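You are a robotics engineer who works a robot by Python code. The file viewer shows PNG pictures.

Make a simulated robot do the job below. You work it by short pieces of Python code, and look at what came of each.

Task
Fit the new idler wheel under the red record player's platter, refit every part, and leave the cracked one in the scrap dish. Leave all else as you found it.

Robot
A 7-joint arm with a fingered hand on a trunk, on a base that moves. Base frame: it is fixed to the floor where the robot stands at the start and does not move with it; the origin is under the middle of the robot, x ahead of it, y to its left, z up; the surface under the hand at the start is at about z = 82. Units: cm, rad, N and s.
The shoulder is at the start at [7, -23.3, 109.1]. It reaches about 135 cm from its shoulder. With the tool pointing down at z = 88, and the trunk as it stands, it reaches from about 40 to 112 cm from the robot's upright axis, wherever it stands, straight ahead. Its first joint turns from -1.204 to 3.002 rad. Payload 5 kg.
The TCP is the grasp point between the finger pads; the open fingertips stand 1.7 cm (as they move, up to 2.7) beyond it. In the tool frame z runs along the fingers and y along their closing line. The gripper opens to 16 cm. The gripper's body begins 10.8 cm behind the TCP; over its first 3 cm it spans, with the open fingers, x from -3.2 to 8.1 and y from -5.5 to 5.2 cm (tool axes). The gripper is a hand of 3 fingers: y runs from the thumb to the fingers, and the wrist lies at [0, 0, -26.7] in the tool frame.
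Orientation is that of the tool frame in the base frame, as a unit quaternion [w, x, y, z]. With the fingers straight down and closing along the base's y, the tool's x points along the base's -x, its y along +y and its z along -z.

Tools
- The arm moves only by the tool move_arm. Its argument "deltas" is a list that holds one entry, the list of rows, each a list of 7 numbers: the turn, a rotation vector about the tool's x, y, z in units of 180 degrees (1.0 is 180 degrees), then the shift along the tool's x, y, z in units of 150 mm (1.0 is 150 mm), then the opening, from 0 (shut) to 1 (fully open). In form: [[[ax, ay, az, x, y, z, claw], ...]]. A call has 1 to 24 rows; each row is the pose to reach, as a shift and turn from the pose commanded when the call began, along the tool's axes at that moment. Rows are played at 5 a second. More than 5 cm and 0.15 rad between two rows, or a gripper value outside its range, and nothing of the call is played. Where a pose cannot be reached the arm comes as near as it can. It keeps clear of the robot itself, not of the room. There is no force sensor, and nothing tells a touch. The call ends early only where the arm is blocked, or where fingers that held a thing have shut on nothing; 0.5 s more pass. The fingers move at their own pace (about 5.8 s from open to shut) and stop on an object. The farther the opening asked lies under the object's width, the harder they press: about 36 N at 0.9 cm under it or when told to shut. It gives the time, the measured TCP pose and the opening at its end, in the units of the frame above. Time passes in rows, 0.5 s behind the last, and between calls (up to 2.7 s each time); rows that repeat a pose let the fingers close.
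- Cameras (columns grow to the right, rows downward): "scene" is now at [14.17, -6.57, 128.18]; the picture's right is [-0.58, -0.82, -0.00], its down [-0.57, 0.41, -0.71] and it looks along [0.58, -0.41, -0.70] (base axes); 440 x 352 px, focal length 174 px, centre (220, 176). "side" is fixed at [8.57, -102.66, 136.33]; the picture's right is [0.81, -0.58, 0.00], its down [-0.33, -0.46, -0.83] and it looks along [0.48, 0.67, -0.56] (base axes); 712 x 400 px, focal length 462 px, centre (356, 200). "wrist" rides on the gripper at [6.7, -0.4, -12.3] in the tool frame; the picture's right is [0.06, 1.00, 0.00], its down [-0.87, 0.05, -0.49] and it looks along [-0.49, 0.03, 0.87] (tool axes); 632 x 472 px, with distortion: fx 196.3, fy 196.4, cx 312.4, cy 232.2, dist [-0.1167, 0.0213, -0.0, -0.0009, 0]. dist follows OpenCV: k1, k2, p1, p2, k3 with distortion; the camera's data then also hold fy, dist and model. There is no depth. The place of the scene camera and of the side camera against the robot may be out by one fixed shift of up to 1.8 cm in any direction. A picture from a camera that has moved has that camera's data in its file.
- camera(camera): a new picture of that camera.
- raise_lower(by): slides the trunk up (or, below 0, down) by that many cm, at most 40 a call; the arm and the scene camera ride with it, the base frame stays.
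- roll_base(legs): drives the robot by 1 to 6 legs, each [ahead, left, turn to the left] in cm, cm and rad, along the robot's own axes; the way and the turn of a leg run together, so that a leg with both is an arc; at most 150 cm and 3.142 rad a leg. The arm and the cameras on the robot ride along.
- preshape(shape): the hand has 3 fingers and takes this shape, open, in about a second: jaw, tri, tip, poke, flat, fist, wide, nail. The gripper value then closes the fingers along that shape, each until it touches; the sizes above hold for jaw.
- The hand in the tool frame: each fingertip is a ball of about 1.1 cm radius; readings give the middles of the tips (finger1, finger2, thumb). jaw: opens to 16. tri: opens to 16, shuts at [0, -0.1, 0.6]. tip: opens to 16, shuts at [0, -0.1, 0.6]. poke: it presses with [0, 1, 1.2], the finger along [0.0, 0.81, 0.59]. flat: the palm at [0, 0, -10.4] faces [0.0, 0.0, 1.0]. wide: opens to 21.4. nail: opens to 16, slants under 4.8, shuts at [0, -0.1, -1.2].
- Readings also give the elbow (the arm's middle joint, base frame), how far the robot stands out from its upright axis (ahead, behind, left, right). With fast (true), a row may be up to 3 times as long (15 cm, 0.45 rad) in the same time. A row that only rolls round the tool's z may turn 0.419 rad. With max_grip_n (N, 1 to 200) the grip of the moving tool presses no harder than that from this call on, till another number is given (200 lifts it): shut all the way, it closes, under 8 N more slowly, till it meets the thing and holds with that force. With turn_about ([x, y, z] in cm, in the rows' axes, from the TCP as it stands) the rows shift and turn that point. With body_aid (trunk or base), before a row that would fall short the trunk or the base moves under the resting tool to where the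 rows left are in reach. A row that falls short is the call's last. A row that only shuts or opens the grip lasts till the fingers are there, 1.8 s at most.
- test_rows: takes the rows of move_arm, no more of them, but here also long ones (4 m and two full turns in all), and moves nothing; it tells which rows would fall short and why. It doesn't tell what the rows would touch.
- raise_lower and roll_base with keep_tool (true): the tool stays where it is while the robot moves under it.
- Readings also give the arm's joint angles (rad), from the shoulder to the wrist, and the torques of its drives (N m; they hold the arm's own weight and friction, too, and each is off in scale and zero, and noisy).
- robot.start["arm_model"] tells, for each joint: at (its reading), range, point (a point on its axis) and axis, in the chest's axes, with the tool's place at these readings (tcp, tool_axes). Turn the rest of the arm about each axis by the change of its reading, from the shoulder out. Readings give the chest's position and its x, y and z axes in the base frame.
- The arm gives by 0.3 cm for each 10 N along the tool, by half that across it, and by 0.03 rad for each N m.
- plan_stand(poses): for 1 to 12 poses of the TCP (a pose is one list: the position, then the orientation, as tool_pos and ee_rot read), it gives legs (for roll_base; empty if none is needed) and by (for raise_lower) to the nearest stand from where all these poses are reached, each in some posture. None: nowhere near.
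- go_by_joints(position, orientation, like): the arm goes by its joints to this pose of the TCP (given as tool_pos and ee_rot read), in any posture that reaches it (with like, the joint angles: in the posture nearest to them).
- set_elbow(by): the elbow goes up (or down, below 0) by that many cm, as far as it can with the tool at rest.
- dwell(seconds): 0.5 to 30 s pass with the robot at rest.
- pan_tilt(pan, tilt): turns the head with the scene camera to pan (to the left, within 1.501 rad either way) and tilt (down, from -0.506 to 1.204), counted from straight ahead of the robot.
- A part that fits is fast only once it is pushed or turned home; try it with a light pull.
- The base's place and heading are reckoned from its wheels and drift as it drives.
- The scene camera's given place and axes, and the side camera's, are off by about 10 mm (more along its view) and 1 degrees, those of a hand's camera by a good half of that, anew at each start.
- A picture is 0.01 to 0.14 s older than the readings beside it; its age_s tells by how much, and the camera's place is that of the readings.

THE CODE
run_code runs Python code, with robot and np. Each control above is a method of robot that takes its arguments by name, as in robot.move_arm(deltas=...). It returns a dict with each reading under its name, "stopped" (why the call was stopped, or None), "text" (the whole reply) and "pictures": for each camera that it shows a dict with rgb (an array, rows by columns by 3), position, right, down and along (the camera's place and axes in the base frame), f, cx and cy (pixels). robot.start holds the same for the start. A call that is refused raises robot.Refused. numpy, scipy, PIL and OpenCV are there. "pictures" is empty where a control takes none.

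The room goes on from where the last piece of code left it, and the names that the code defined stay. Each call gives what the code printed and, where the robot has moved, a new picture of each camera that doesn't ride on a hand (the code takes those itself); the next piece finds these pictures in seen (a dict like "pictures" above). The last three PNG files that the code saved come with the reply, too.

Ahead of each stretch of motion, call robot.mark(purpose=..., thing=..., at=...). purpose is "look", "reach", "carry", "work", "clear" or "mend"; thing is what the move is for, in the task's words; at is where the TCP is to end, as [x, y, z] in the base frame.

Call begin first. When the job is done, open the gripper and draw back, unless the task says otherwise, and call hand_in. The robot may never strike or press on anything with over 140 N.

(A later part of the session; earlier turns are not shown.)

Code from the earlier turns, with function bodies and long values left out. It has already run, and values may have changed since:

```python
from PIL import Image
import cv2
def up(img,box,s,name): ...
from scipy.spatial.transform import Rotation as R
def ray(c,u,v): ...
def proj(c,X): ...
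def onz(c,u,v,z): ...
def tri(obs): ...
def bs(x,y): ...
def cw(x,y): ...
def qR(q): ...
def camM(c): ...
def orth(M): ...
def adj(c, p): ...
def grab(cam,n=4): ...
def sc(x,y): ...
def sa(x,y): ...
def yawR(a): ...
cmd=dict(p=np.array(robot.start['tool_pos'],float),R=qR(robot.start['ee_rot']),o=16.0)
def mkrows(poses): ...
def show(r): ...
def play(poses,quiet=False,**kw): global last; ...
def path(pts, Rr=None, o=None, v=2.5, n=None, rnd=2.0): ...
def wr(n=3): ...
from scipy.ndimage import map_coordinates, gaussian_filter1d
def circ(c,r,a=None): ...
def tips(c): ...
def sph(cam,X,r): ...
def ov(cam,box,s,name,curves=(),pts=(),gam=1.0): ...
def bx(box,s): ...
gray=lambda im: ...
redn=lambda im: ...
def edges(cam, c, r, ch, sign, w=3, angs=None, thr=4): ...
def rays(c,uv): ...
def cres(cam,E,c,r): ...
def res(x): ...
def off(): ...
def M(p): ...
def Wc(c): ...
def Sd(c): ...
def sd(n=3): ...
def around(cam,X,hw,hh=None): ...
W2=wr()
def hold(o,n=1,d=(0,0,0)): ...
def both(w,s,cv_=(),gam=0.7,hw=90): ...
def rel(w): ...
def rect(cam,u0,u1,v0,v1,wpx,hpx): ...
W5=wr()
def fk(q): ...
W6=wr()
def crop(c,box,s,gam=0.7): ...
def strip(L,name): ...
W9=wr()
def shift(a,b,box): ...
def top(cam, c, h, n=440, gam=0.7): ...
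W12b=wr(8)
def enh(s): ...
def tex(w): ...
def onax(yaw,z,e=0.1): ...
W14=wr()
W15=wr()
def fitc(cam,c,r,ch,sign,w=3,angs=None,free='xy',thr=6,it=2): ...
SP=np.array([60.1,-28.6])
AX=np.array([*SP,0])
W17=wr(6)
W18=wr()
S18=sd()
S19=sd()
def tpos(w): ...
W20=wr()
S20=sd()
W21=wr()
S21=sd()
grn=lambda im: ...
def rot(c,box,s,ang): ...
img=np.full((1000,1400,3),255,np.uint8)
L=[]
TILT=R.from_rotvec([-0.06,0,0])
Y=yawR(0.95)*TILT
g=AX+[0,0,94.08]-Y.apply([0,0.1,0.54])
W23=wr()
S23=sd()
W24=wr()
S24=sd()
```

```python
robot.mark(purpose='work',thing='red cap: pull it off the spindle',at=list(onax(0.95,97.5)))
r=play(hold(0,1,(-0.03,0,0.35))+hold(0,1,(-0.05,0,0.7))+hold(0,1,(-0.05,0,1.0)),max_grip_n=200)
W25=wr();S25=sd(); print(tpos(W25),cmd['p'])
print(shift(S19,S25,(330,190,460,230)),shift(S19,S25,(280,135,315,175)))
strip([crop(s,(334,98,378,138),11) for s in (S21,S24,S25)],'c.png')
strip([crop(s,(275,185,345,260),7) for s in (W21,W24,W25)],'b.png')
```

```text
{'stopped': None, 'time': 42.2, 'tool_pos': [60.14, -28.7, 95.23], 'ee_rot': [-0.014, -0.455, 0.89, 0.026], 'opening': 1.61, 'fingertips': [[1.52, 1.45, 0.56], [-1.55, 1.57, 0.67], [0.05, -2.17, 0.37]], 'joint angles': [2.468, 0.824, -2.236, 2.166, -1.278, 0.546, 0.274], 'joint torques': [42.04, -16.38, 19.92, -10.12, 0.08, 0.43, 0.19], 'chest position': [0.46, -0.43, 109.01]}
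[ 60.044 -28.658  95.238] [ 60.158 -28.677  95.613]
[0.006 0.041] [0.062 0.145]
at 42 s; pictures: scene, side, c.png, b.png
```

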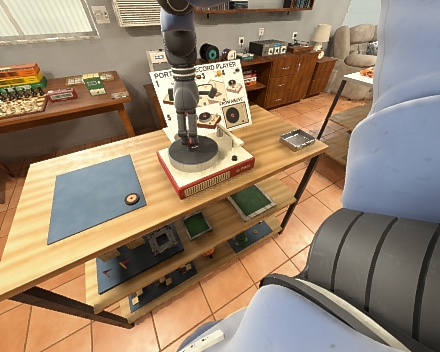

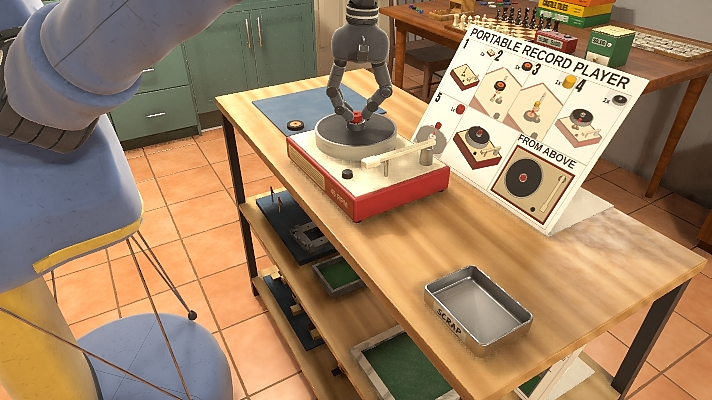

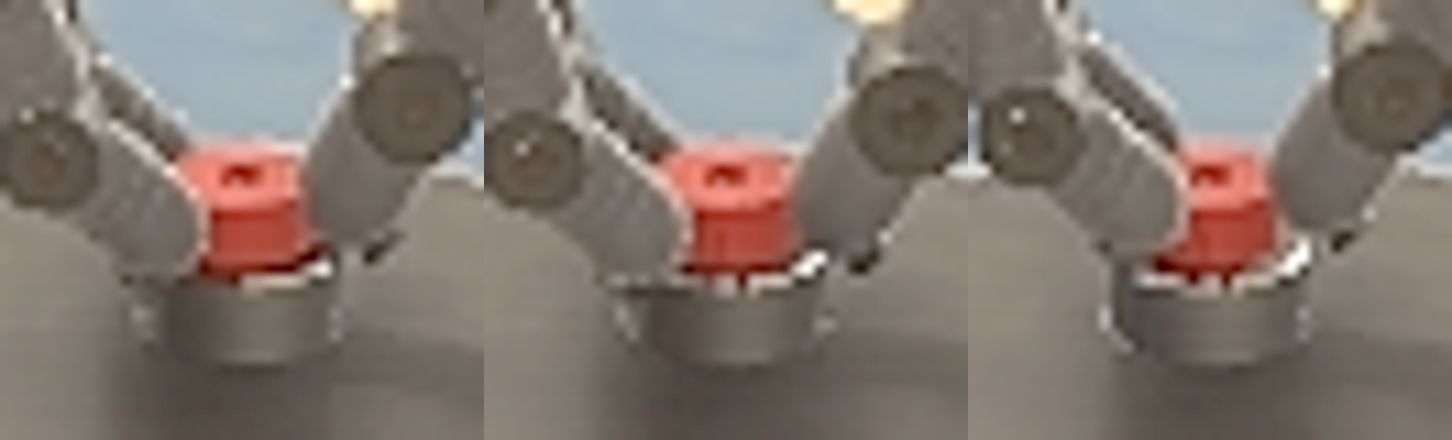

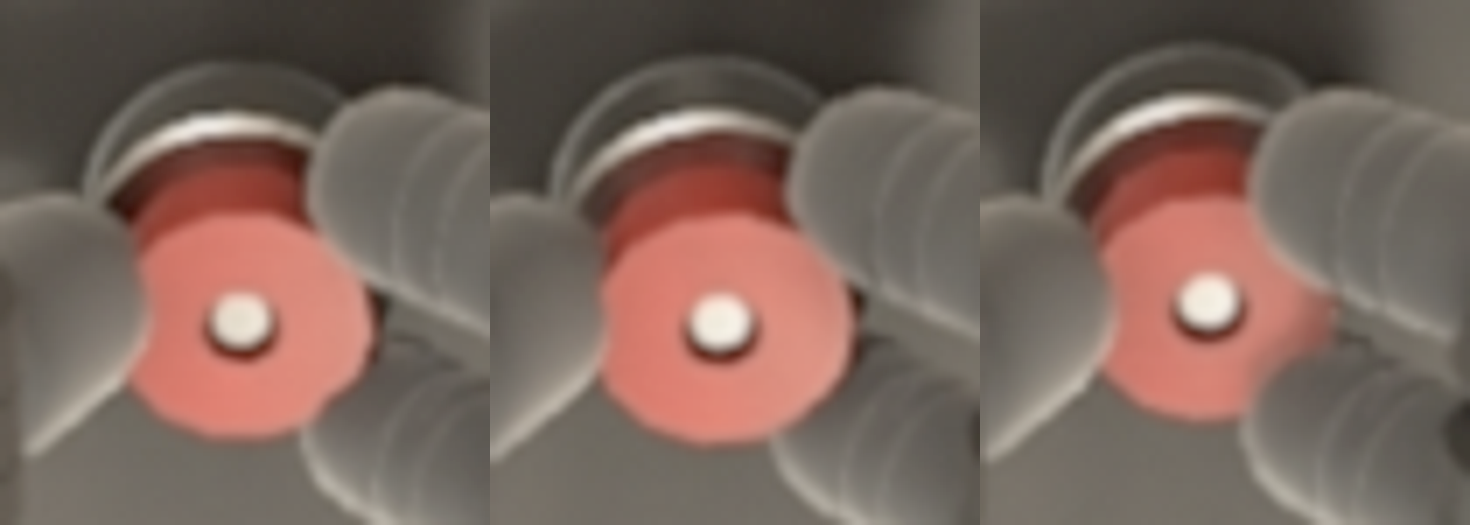

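```python
Y=yawR(0.95)*R.from_rotvec([-0.02,0,0])
g=np.array([60.14,-28.70,94.80])
robot.mark(purpose='mend',thing='red cap: grip it anew clear of the hub',at=list(g))
r=play(hold(3.0,1)+path([g],Y,3.0,n=2),max_grip_n=16)
W26=wr();S26=sd(); print(tpos(W26),cmd['p'])
r=play(hold(0,1),max_grip_n=16)
W27=wr();S27=sd(); print(tpos(W27),cmd['p'])
r=play(hold(0,3),max_grip_n=70)
W28=wr();S28=sd(); print(tpos(W28),cmd['p']); print(r['text'])
strip([crop(s,(334,98,378,138),11) for s in (S26,S27,S28)],'c.png')
strip([crop(s,(275,185,345,260),7) for s in (W26,W27,W28)],'b.png')
```

```text
{'stopped': None, 'time': 44.0, 'tool_pos': [60.05, -28.6, 94.7], 'ee_rot': [-0.003, -0.456, 0.89, 0.008], 'opening': 2.95, 'fingertips': [[1.45, 2.43, 0.6], [-1.52, 2.45, 0.59], [-0.02, -2.7, 0.52]], 'joint angles': [2.466, 0.824, -2.234, 2.189, -1.276, 0.504, 0.293], 'joint torques': [35.62, -14.08, 17.08, -7.82, 0.31, -0.19, 0.37], 'chest position': [0.44, -0.5, 109.05]}
[ 60.091 -28.7    94.792] [ 60.14 -28.7   94.8 ]
{'stopped': None, 'time': 45.6, 'tool_pos': [60.04, -28.61, 94.7], 'ee_rot': [-0.004, -0.455, 0.89, 0.011], 'opening': 1.9, 'fingertips': [[1.5, 1.77, 0.62], [-1.5, 1.92, 0.66], [0.02, -2.09, 0.42]], 'joint angles': [2.466, 0.824, -2.234, 2.187, -1.276, 0.506, 0.293], 'joint torques': [34.49, -15.85, 16.1, -8.8, 0.3, -0.09, 0.12], 'chest position': [0.44, -0.51, 109.04]}
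[ 60.057 -28.684  94.805] [ 60.14 -28.7   94.8 ]
{'stopped': None, 'time': 46.3, 'tool_pos': [60.05, -28.63, 94.71], 'ee_rot': [-0.005, -0.455, 0.89, 0.013], 'opening': 1.76, 'fingertips': [[1.45, 1.67, 0.64], [-1.5, 1.92, 0.66], [0.02, -2.09, 0.42]], 'joint angles': [2.464, 0.824, -2.234, 2.183, -1.276, 0.511, 0.29], 'joint torques': [35.25, -17.15, 16.28, -8.03, 0.54, -0.09, 0.22], 'chest position': [0.46, -0.52, 109.05]}
[ 60.049 -28.699  94.823] [ 60.14 -28.7   94.8 ]
time: 46.3
tool_pos: [60.05, -28.63, 94.71]
ee_rot: [-0.005, -0.455, 0.89, 0.013]
opening: 1.76
shape: jaw
fingertips: [[1.45, 1.67, 0.64], [-1.5, 1.92, 0.66], [0.02, -2.09, 0.42]]
joint angles: [2.464, 0.824, -2.234, 2.183, -1.276, 0.511, 0.29]
joint torques: [35.25, -17.15, 16.28, -8.03, 0.54, -0.09, 0.22]
elbow: [33.79, -62.57, 138.89]
joints allow a turn about the tool's z of: [2.618, -3.316]
trunk travel left (down, up): [-48.1, 45.9]
robot x, y, heading: [-0.19, 0.31, 0.005]
stands out: [67.2, 28.0, 28.0, 72.8]
chest position: [0.46, -0.52, 109.05]
chest axes: [[1.0, 0.0, -0.0035], [0.0, 1.0, 0.0046], [0.0035, -0.0046, 1.0]]
head pan, tilt: [-0.616, 0.771]
at 46 s; pictures: scene, side, c.png, b.png
```

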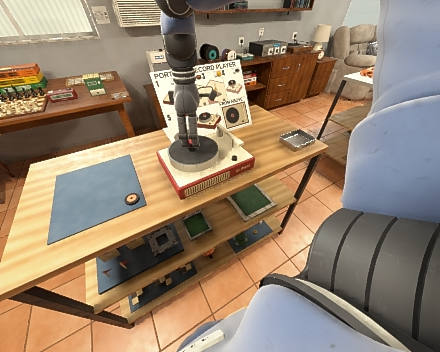

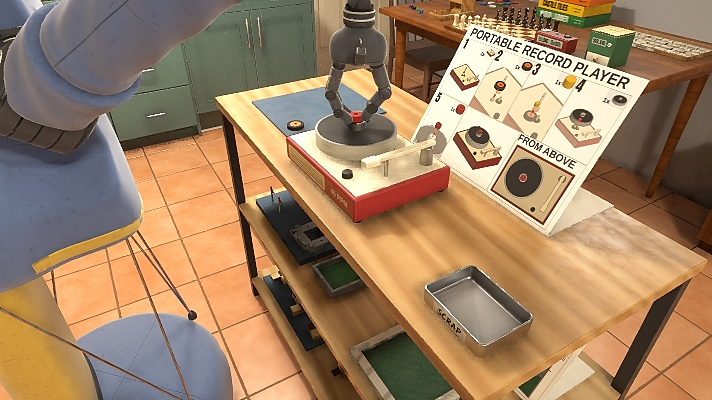

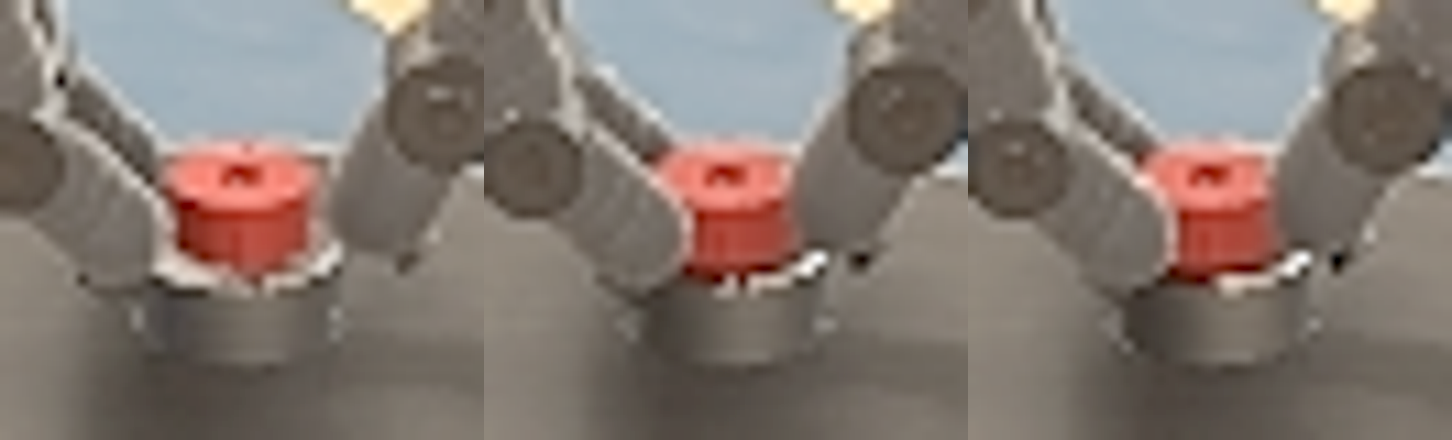

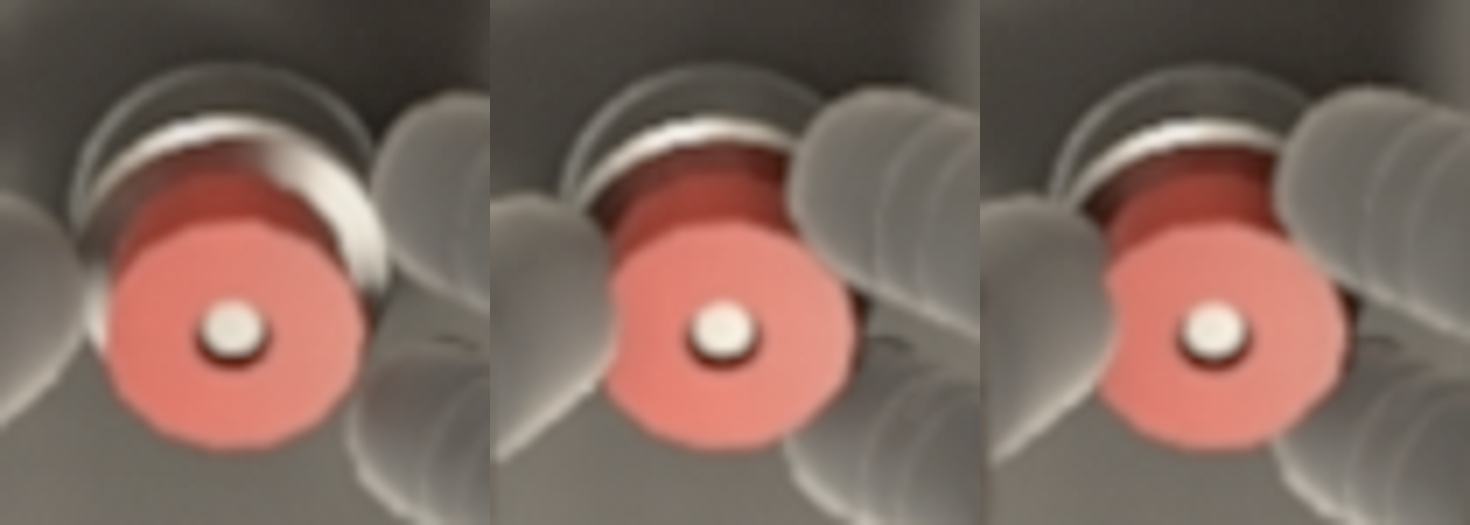

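```python
robot.mark(purpose='work',thing='red cap: pull it off the spindle',at=list(onax(0.95,97.5)))
r=play([(cmd['p']+[0,0,dz],Y,0) for dz in (0.05,0.12,0.22,0.35,0.5)])
W29=wr();S29=sd(); print(tpos(W29),cmd['p'])
strip([crop(s,(334,98,378,138),11) for s in (S20,S28,S29)],'c.png')
strip([crop(s,(275,185,345,260),7) for s in (W20,W28,W29)],'b.png')
```

```text
{'stopped': None, 'time': 47.6, 'tool_pos': [60.22, -28.76, 94.89], 'ee_rot': [-0.008, -0.455, 0.89, 0.013], 'opening': 1.69, 'fingertips': [[1.45, 1.8, 0.69], [-1.48, 1.93, 0.75], [0.0, -2.01, 0.44]], 'joint angles': [2.464, 0.824, -2.232, 2.183, -1.279, 0.517, 0.288], 'joint torques': [41.51, -17.0, 21.32, -10.25, 1.01, 0.05, 0.09], 'chest position': [0.39, -0.47, 108.95]}
[ 60.025 -28.752  94.848] [ 60.14 -28.7   95.3 ]
at 48 s; pictures: scene, side, c.png, b.png
```

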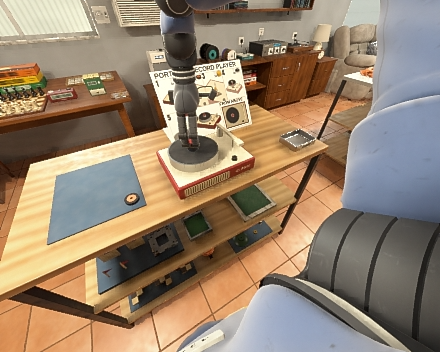

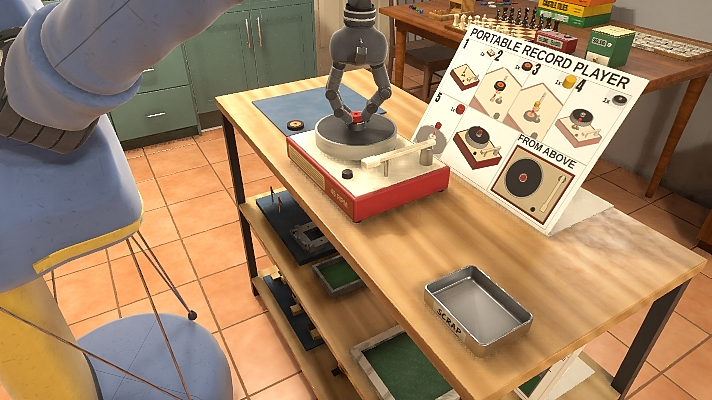

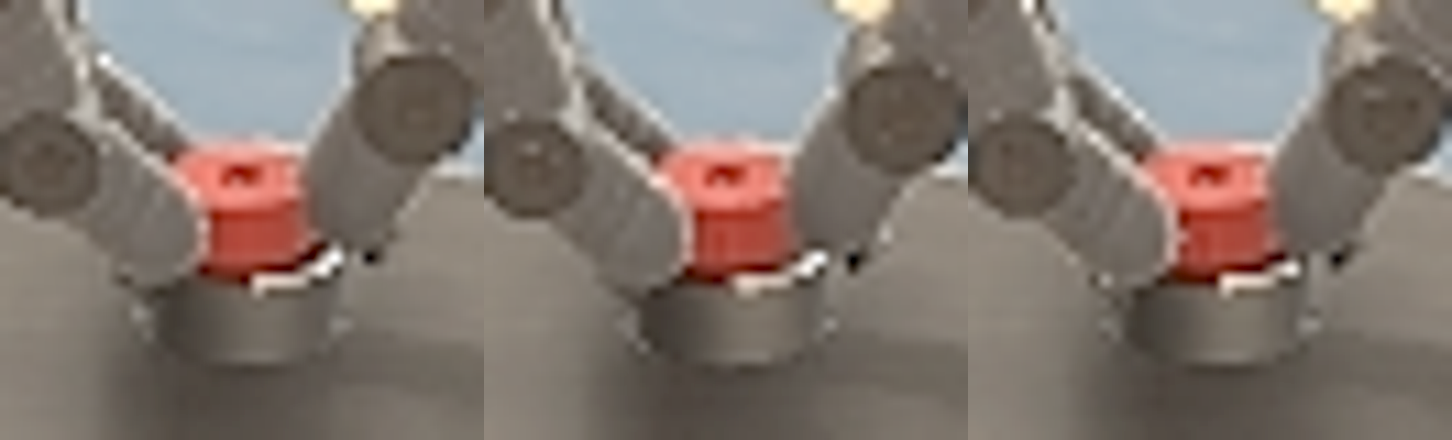

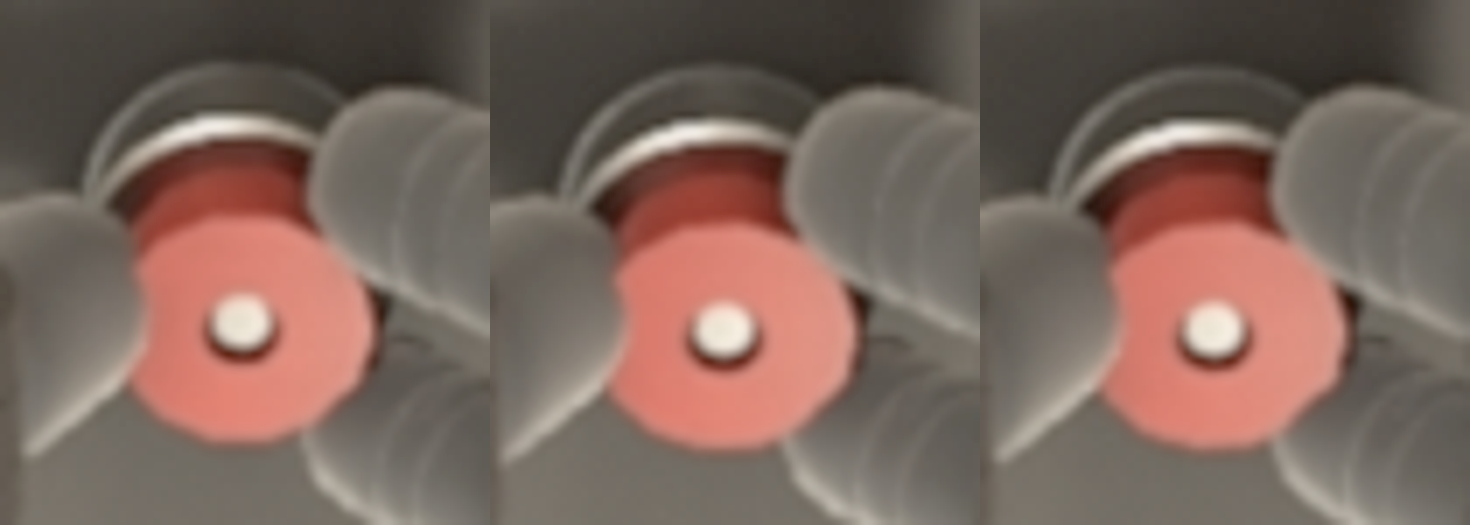

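```python
r=play([(cmd['p']+[0,0,dz],Y,0) for dz in (0.15,0.3,0.45)])
W30=wr();S30=sd(); print(tpos(W30),cmd['p'])
print(shift(S29,S30,(330,190,460,230)),shift(S29,S30,(280,135,315,175)))
strip([crop(s,(334,98,378,138),11) for s in (S28,S29,S30)],'c.png')
strip([crop(s,(275,185,345,260),7) for s in (W28,W29,W30)],'b.png')
```

```text
{'stopped': None, 'time': 48.4, 'tool_pos': [60.07, -28.69, 94.89], 'ee_rot': [-0.008, -0.456, 0.89, 0.013], 'opening': 1.64, 'fingertips': [[1.45, 1.8, 0.69], [-1.48, 1.93, 0.75], [0.0, -2.01, 0.44]], 'joint angles': [2.466, 0.824, -2.231, 2.182, -1.283, 0.518, 0.286], 'joint torques': [47.82, -16.76, 25.06, -13.36, 0.77, -0.68, 0.24], 'chest position': [0.43, -0.48, 108.95]}
[ 60.067 -28.787  94.961] [ 60.14 -28.7   95.75]
[0.057 0.05 ] [0.118 0.142]
at 48 s; pictures: scene, side, c.png, b.png
```

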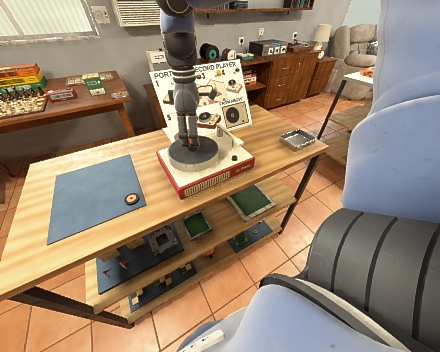

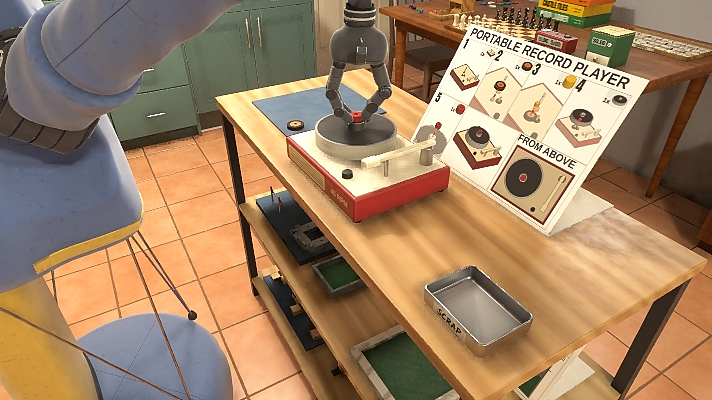

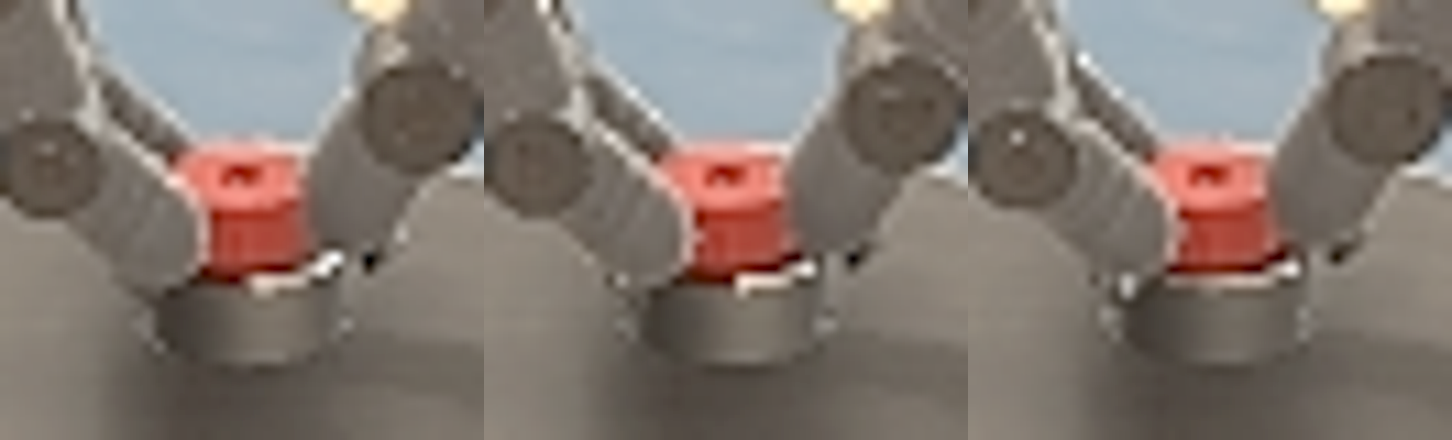

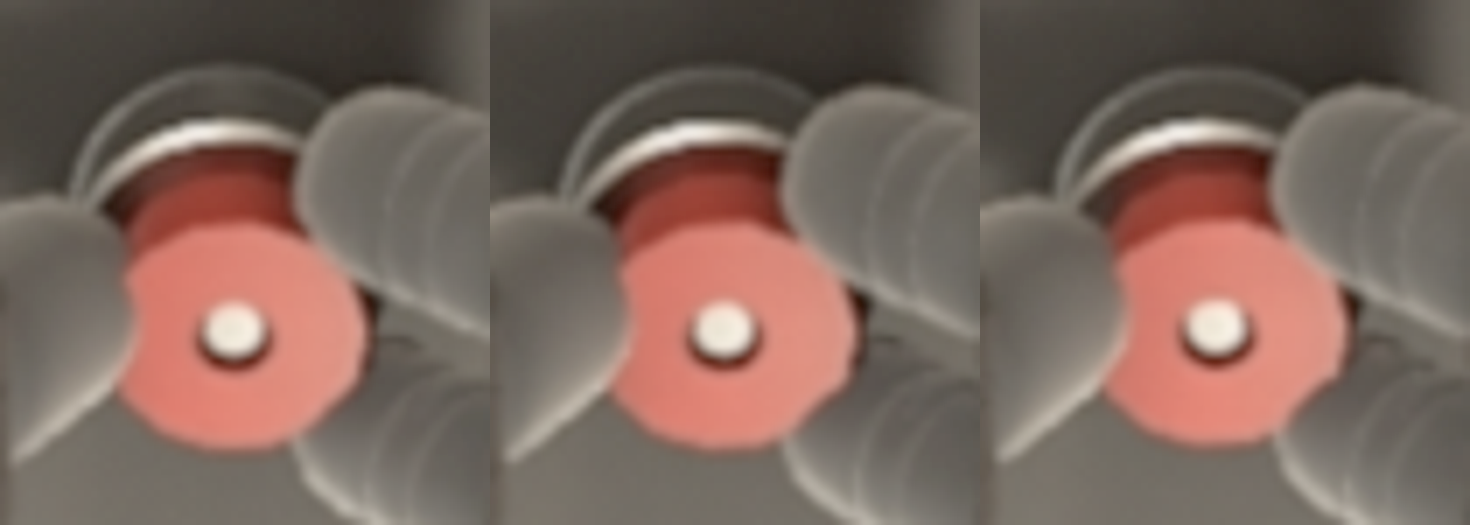

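```python
r=play([(cmd['p']+[0,-0.02,dz],Y,0) for dz in (0.16,0.32)])
W31=wr();S31=sd(); print(tpos(W31),cmd['p'])
print(shift(S29,S31,(330,190,460,230)),shift(S29,S31,(280,135,315,175)))
strip([crop(s,(334,98,378,138),11) for s in (S29,S30,S31)],'c.png')
strip([crop(s,(275,185,345,260),7) for s in (W29,W30,W31)],'b.png')
```

```text
{'stopped': None, 'time': 49.2, 'tool_pos': [60.17, -28.65, 95.85], 'ee_rot': [-0.004, -0.456, 0.89, 0.009], 'opening': 1.3, 'fingertips': [[1.48, 1.22, 0.54], [-1.5, 1.33, 0.53], [-0.04, -1.08, 0.08]], 'joint angles': [2.478, 0.822, -2.225, 2.18, -1.29, 0.524, 0.284], 'joint torques': [39.1, -15.4, 18.66, -10.66, 0.18, -0.95, 0.23], 'chest position': [0.37, -0.49, 109.0]}
[ 60.124 -28.712  95.904] [ 60.14 -28.72  96.07]
[0.089 0.058] [0.125 0.147]
at 49 s; pictures: scene, side, c.png, b.png
```

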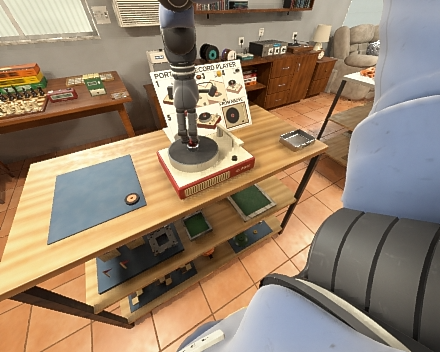

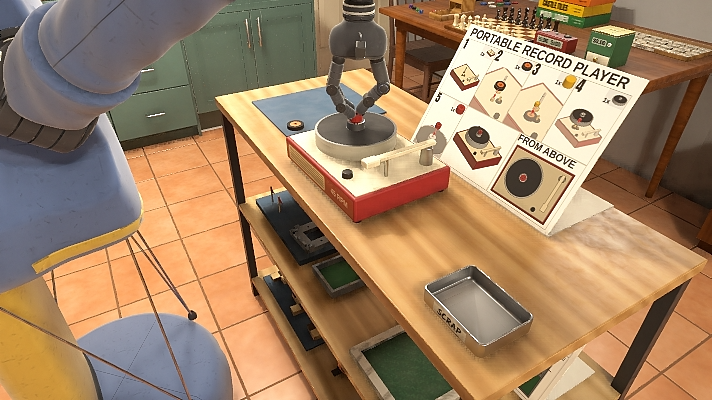

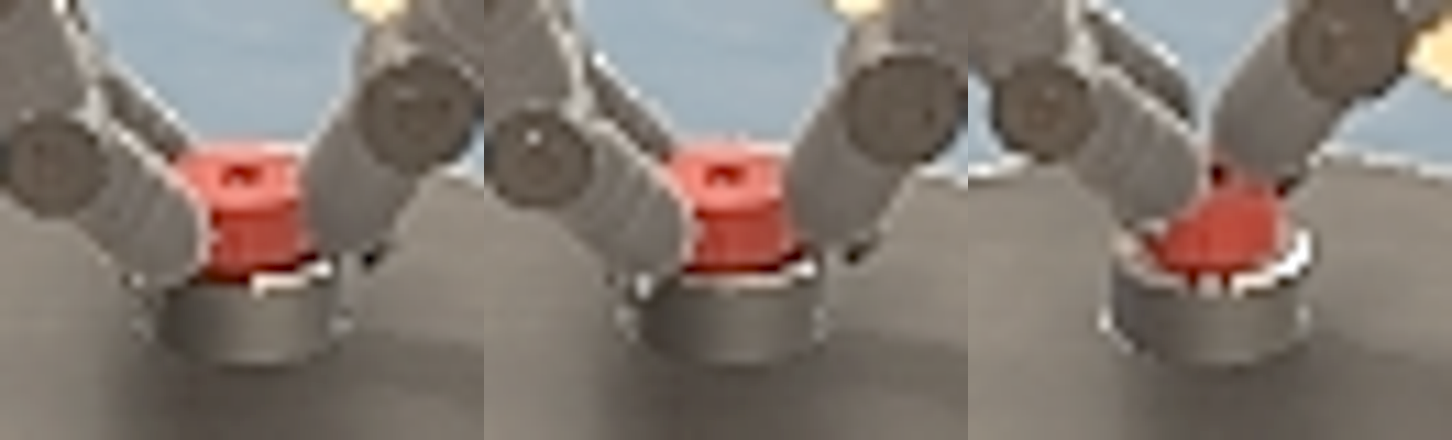

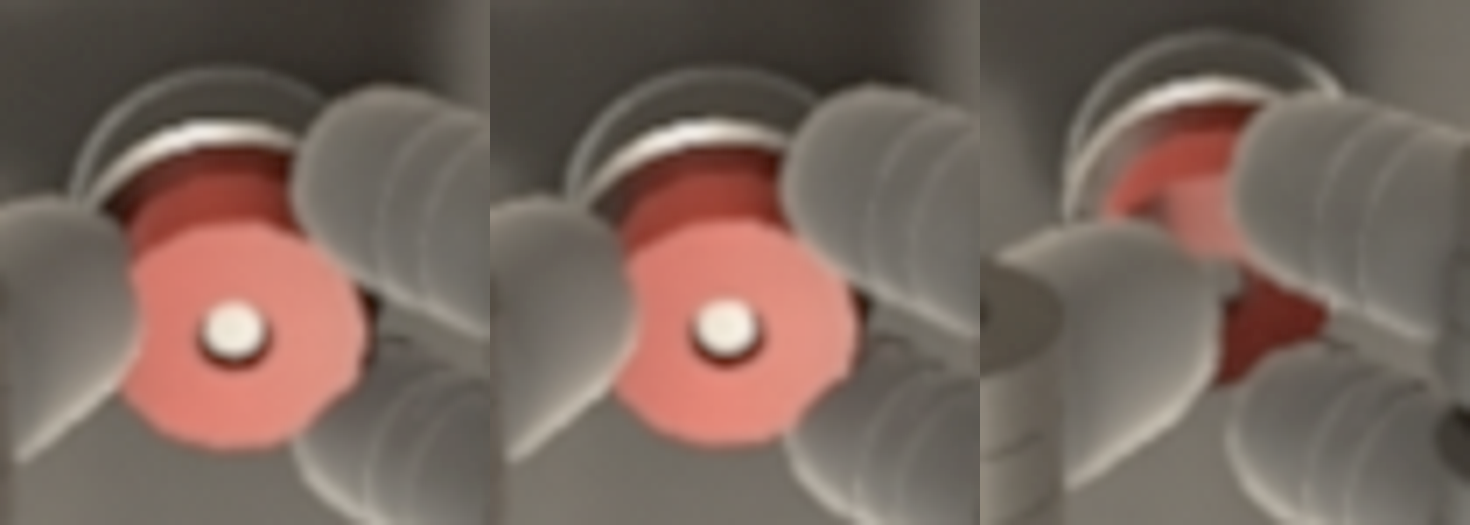

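```python
Y=yawR(0.95)
robot.mark(purpose='reach',thing='platter, by its rim',at=[60.1,-28.6,89.5])
r=play(hold(3.0,1)+path([(60.1,-28.6,97.0)],Y,4.0,n=2))
last=robot.preshape(shape='wide'); print(last['text'])
OMAX=21.4
def mkrows(poses):
    rows=[]
    for p,Rr,o in poses:
        rv=(cmd['R'].inv()*Rr).as_rotvec()/np.pi
        sh=cmd['R'].inv().apply(np.array(p)-cmd['p'])/15
        rows.append([float(v) for v in list(rv)+list(sh)+[np.clip(o/OMAX,0,1)]])
    return rows
cmd['o']=21.4
r=play(path([(60.1,-28.6,92.0)],Y,19.2,n=4))
W32=wr();S32=sd(); print(tpos(W32),cmd['p'],tips(W32))
cv_=[circ((*SP,94.66),1.38),circ((*SP,91.63),8.25),circ((*SP,91.5),8.72),circ((*SP,88.4),8.72)]
a=Wc(W32); ov(a,(0,0,632,472),2,'a.png',cv_+[sph(a,t,1.1) for t in tips(W32)],gam=0.8)
a=Sd(S32); ov(a,(280,70,440,190),8,'b.png',cv_+[sph(a,t,1.1) for t in tips(W32)],gam=0.8)
print(robot.test_rows(deltas=[mkrows([((60.1,-28.6,89.5),Y,0),((60.1,-28.6,98),Y,0),((74.5,6,98),Y,0),((74.5,6,83.5),Y,0)])])['text'])
```

```text
{'stopped': None, 'time': 50.9, 'tool_pos': [60.19, -28.62, 96.98], 'ee_rot': [0.0, -0.456, 0.89, 0.002], 'opening': 4.0, 'fingertips': [[1.46, 3.01, 0.6], [-1.5, 2.98, 0.67], [-0.01, -3.21, 0.49]], 'joint angles': [2.498, 0.815, -2.229, 2.183, -1.29, 0.525, 0.291], 'joint torques': [35.02, -16.66, 14.63, -9.24, 0.29, -0.11, 0.22], 'chest position': [0.31, -0.49, 109.15]}
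time: 51.8
tool_pos: [60.17, -28.6, 96.88]
ee_rot: [0.0, -0.456, 0.89, 0.002]
opening: 17.72
shape: wide
fingertips: [[1.54, 11.46, -0.85], [-1.47, 11.68, -1.02], [-0.06, -11.58, -1.23]]
joint angles: [2.499, 0.815, -2.229, 2.183, -1.292, 0.525, 0.29]
joint torques: [33.92, -16.14, 15.02, -8.63, 0.37, -0.04, 0.11]
elbow: [33.06, -62.02, 140.28]
trunk travel left (down, up): [-48.1, 45.9]
robot x, y, heading: [-0.19, 0.31, 0.005]
stands out: [71.5, 28.0, 28.0, 72.4]
chest position: [0.3, -0.49, 109.15]
chest axes: [[1.0, 0.0, -0.0034], [0.0, 1.0, 0.0044], [0.0034, -0.0044, 1.0]]
head pan, tilt: [-0.616, 0.771]
{'stopped': None, 'time': 53.2, 'tool_pos': [60.18, -28.66, 92.1], 'ee_rot': [0.0, -0.456, 0.89, -0.002], 'opening': 19.25, 'fingertips': [[1.53, 10.33, -0.2], [-1.48, 10.33, -0.19], [-0.06, -10.48, -0.54]], 'joint angles': [2.433, 0.822, -2.251, 2.215, -1.246, 0.433, 0.323], 'joint torques': [35.17, -14.93, 16.32, -7.23, 0.45, -0.15, 0.12], 'chest position': [0.31, -0.5, 109.17]}
[ 60.065 -28.754  91.945] [ 60.1 -28.6  92. ] [[ 50.902 -23.867  92.266]
 [ 52.66  -21.424  92.251]
 [ 68.72  -34.731  92.677]]
every row is in reach
fingertips at the last pose, as now bent (base frame): [[65.3, 10.7, 83.5], [67.0, 13.2, 83.5], [83.0, -0.2, 83.8]]
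at 53 s; pictures: scene, side, a.png, b.png
```

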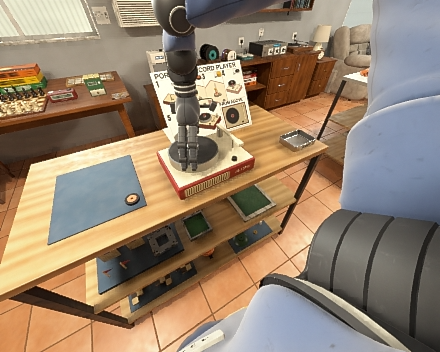

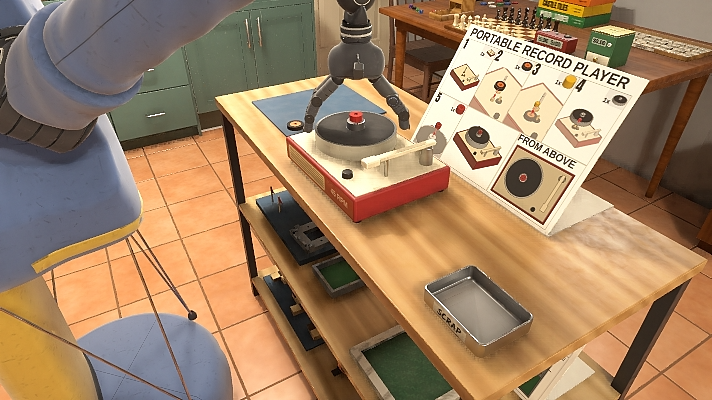

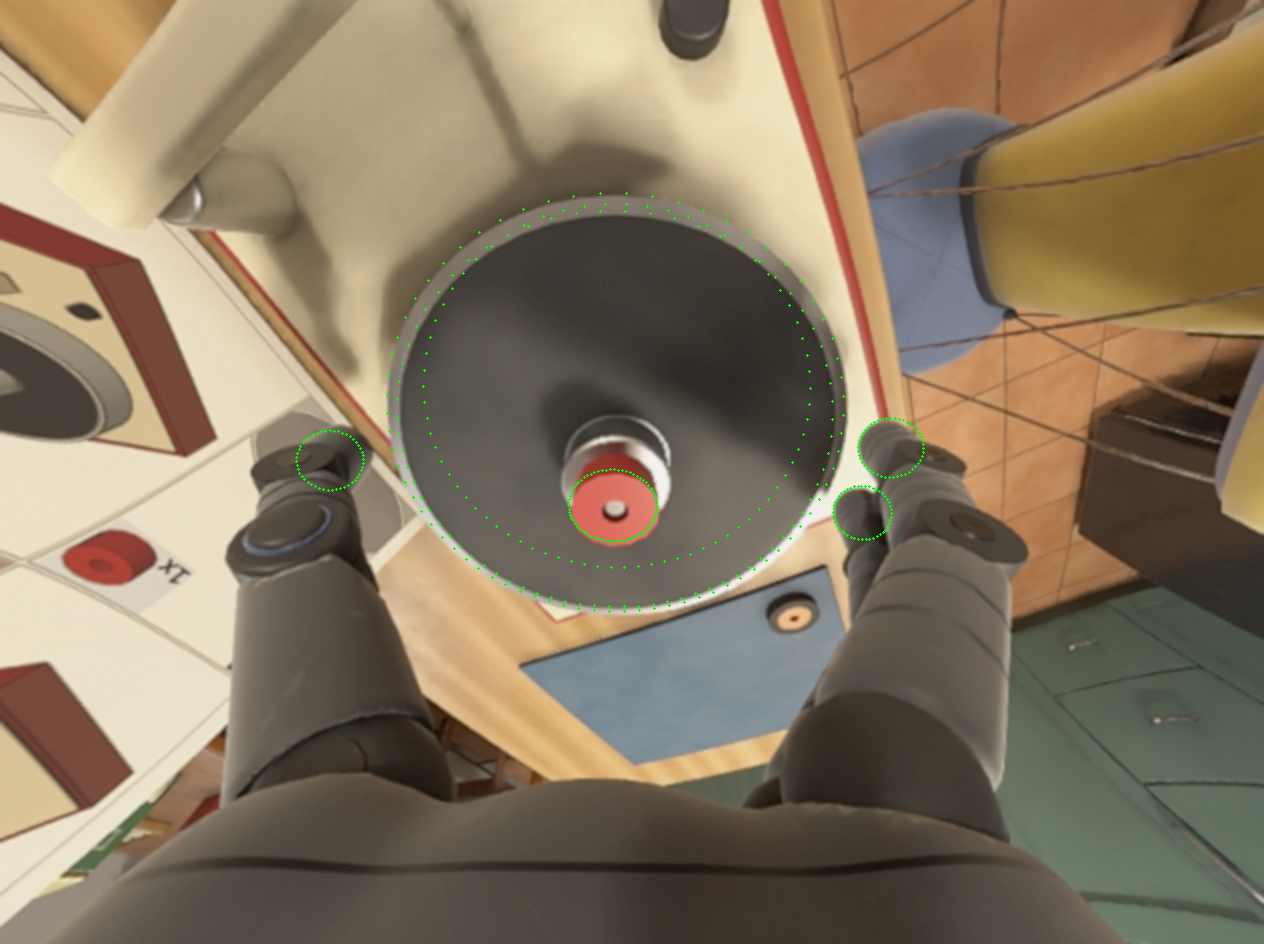

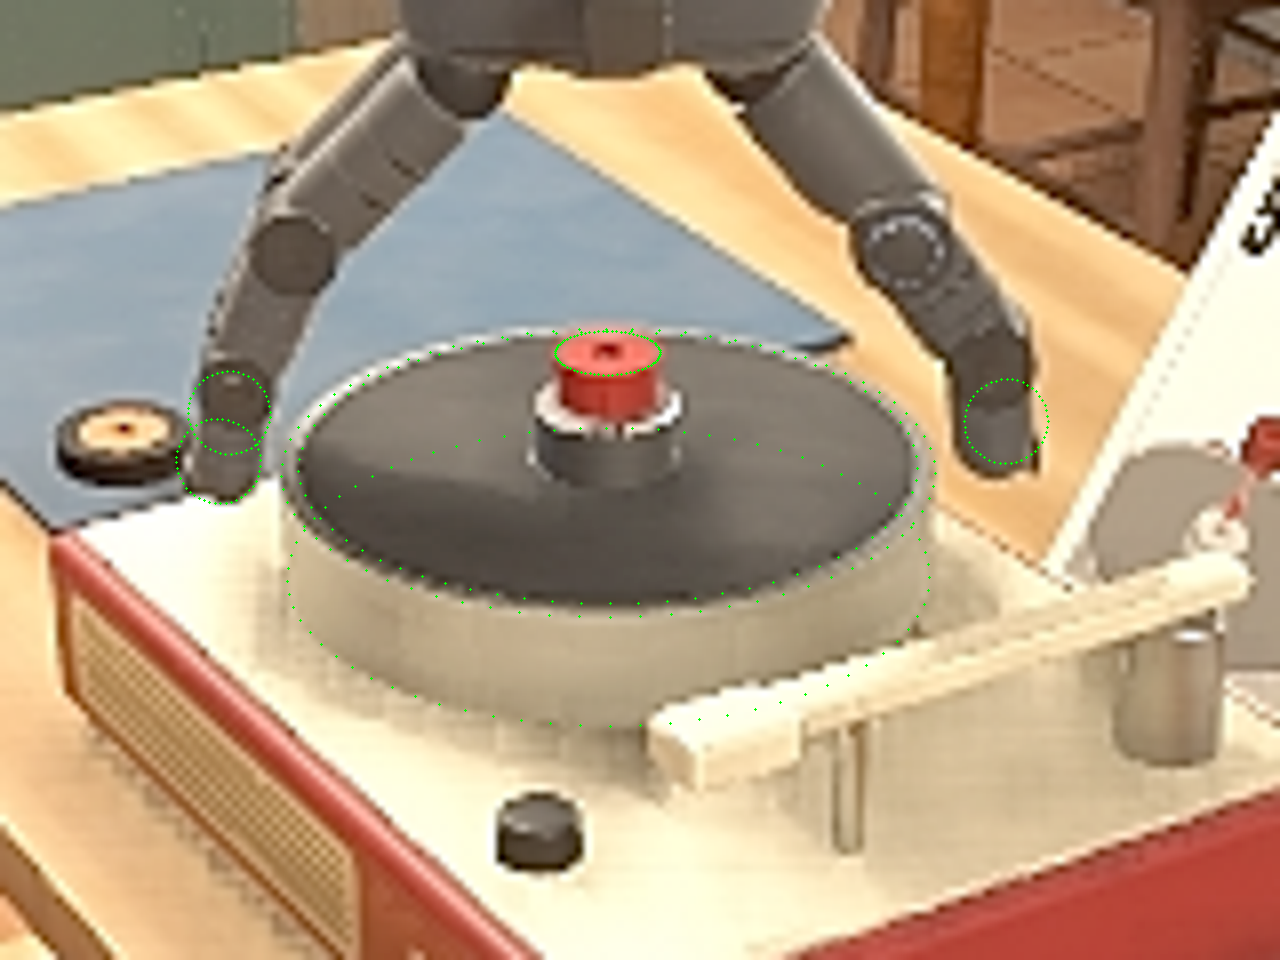

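```python
r=play(path([(60.15,-28.52,89.75)],Y,19.0,n=3),max_grip_n=16)
W33=wr(); print(tpos(W33),cmd['p'])
r=play(hold(0,1),max_grip_n=16)
W34=wr(); print(tpos(W34),cmd['p'])
r=play(hold(0,2),max_grip_n=70)
W35=wr();S35=sd(); print(tpos(W35),cmd['p'])
robot.mark(purpose='work',thing='platter: ease the red cap up the spindle',at=[60.15,-28.52,90.9])
r=play([(cmd['p']+[0,0,dz],Y,0) for dz in (0.1,0.25,0.45,0.65,0.85)])
W36=wr();S36=sd(); print(tpos(W36),cmd['p'])
print(shift(S35,S36,(330,190,460,230)),shift(S35,S36,(280,150,315,185)))
strip([crop(s,(295,95,425,175),5) for s in (S35,S36)],'c.png')
strip([crop(s,(334,98,378,138),14) for s in (S35,S36)],'a.png')
strip([crop(s,(265,220,355,320),7) for s in (W35,W36)],'b.png')
```

```text
{'stopped': None, 'time': 54.2, 'tool_pos': [60.14, -28.39, 89.71], 'ee_rot': [0.0, -0.456, 0.89, -0.002], 'opening': 18.77, 'fingertips': [[1.54, 10.46, -0.29], [-1.54, 10.57, -0.26], [-0.03, -10.63, -0.53]], 'joint angles': [2.396, 0.824, -2.253, 2.225, -1.23, 0.394, 0.335], 'joint torques': [36.57, -14.2, 14.29, -5.6, 0.45, -0.15, 0.3], 'chest position': [0.32, -0.49, 109.17]}
[ 60.043 -28.536  89.756] [ 60.15 -28.52  89.75]
{'stopped': None, 'time': 55.5, 'tool_pos': [60.15, -28.53, 89.9], 'ee_rot': [0.001, -0.456, 0.89, -0.002], 'opening': 17.67, 'fingertips': [[1.46, 9.91, 0.09], [-1.53, 10.04, 0.04], [0.04, -9.98, 0.04]], 'joint angles': [2.398, 0.824, -2.253, 2.225, -1.23, 0.394, 0.333], 'joint torques': [34.33, -14.73, 14.41, -5.33, -0.02, -0.11, 0.24], 'chest position': [0.31, -0.48, 109.17]}
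[ 60.113 -28.577  89.853] [ 60.15 -28.52  89.75]
{'stopped': None, 'time': 56.1, 'tool_pos': [60.14, -28.53, 89.9], 'ee_rot': [0.001, -0.456, 0.89, -0.002], 'opening': 17.81, 'fingertips': [[1.46, 9.91, 0.09], [-1.53, 10.04, 0.04], [0.04, -9.98, 0.04]], 'joint angles': [2.398, 0.824, -2.253, 2.225, -1.23, 0.394, 0.333], 'joint torques': [35.32, -15.95, 15.22, -5.47, 0.07, -0.33, 0.15], 'chest position': [0.29, -0.47, 109.17]}
[ 60.088 -28.566  89.866] [ 60.15 -28.52  89.75]
{'stopped': None, 'time': 57.6, 'tool_pos': [60.18, -28.72, 90.41], 'ee_rot': [0.0, -0.456, 0.89, -0.002], 'opening': 17.58, 'fingertips': [[1.51, 9.68, 0.18], [-1.54, 9.84, 0.21], [-0.02, -9.8, 0.09]], 'joint angles': [2.405, 0.826, -2.248, 2.222, -1.239, 0.405, 0.33], 'joint torques': [38.29, -15.05, 16.8, -9.66, -0.15, -0.5, 0.16], 'chest position': [0.33, -0.49, 109.17]}
[ 60.028 -28.566  90.438] [ 60.15 -28.52  90.6 ]
[0.043 0.046] [0.012 0.028]
at 58 s; pictures: scene, side, c.png, a.png, b.png
```

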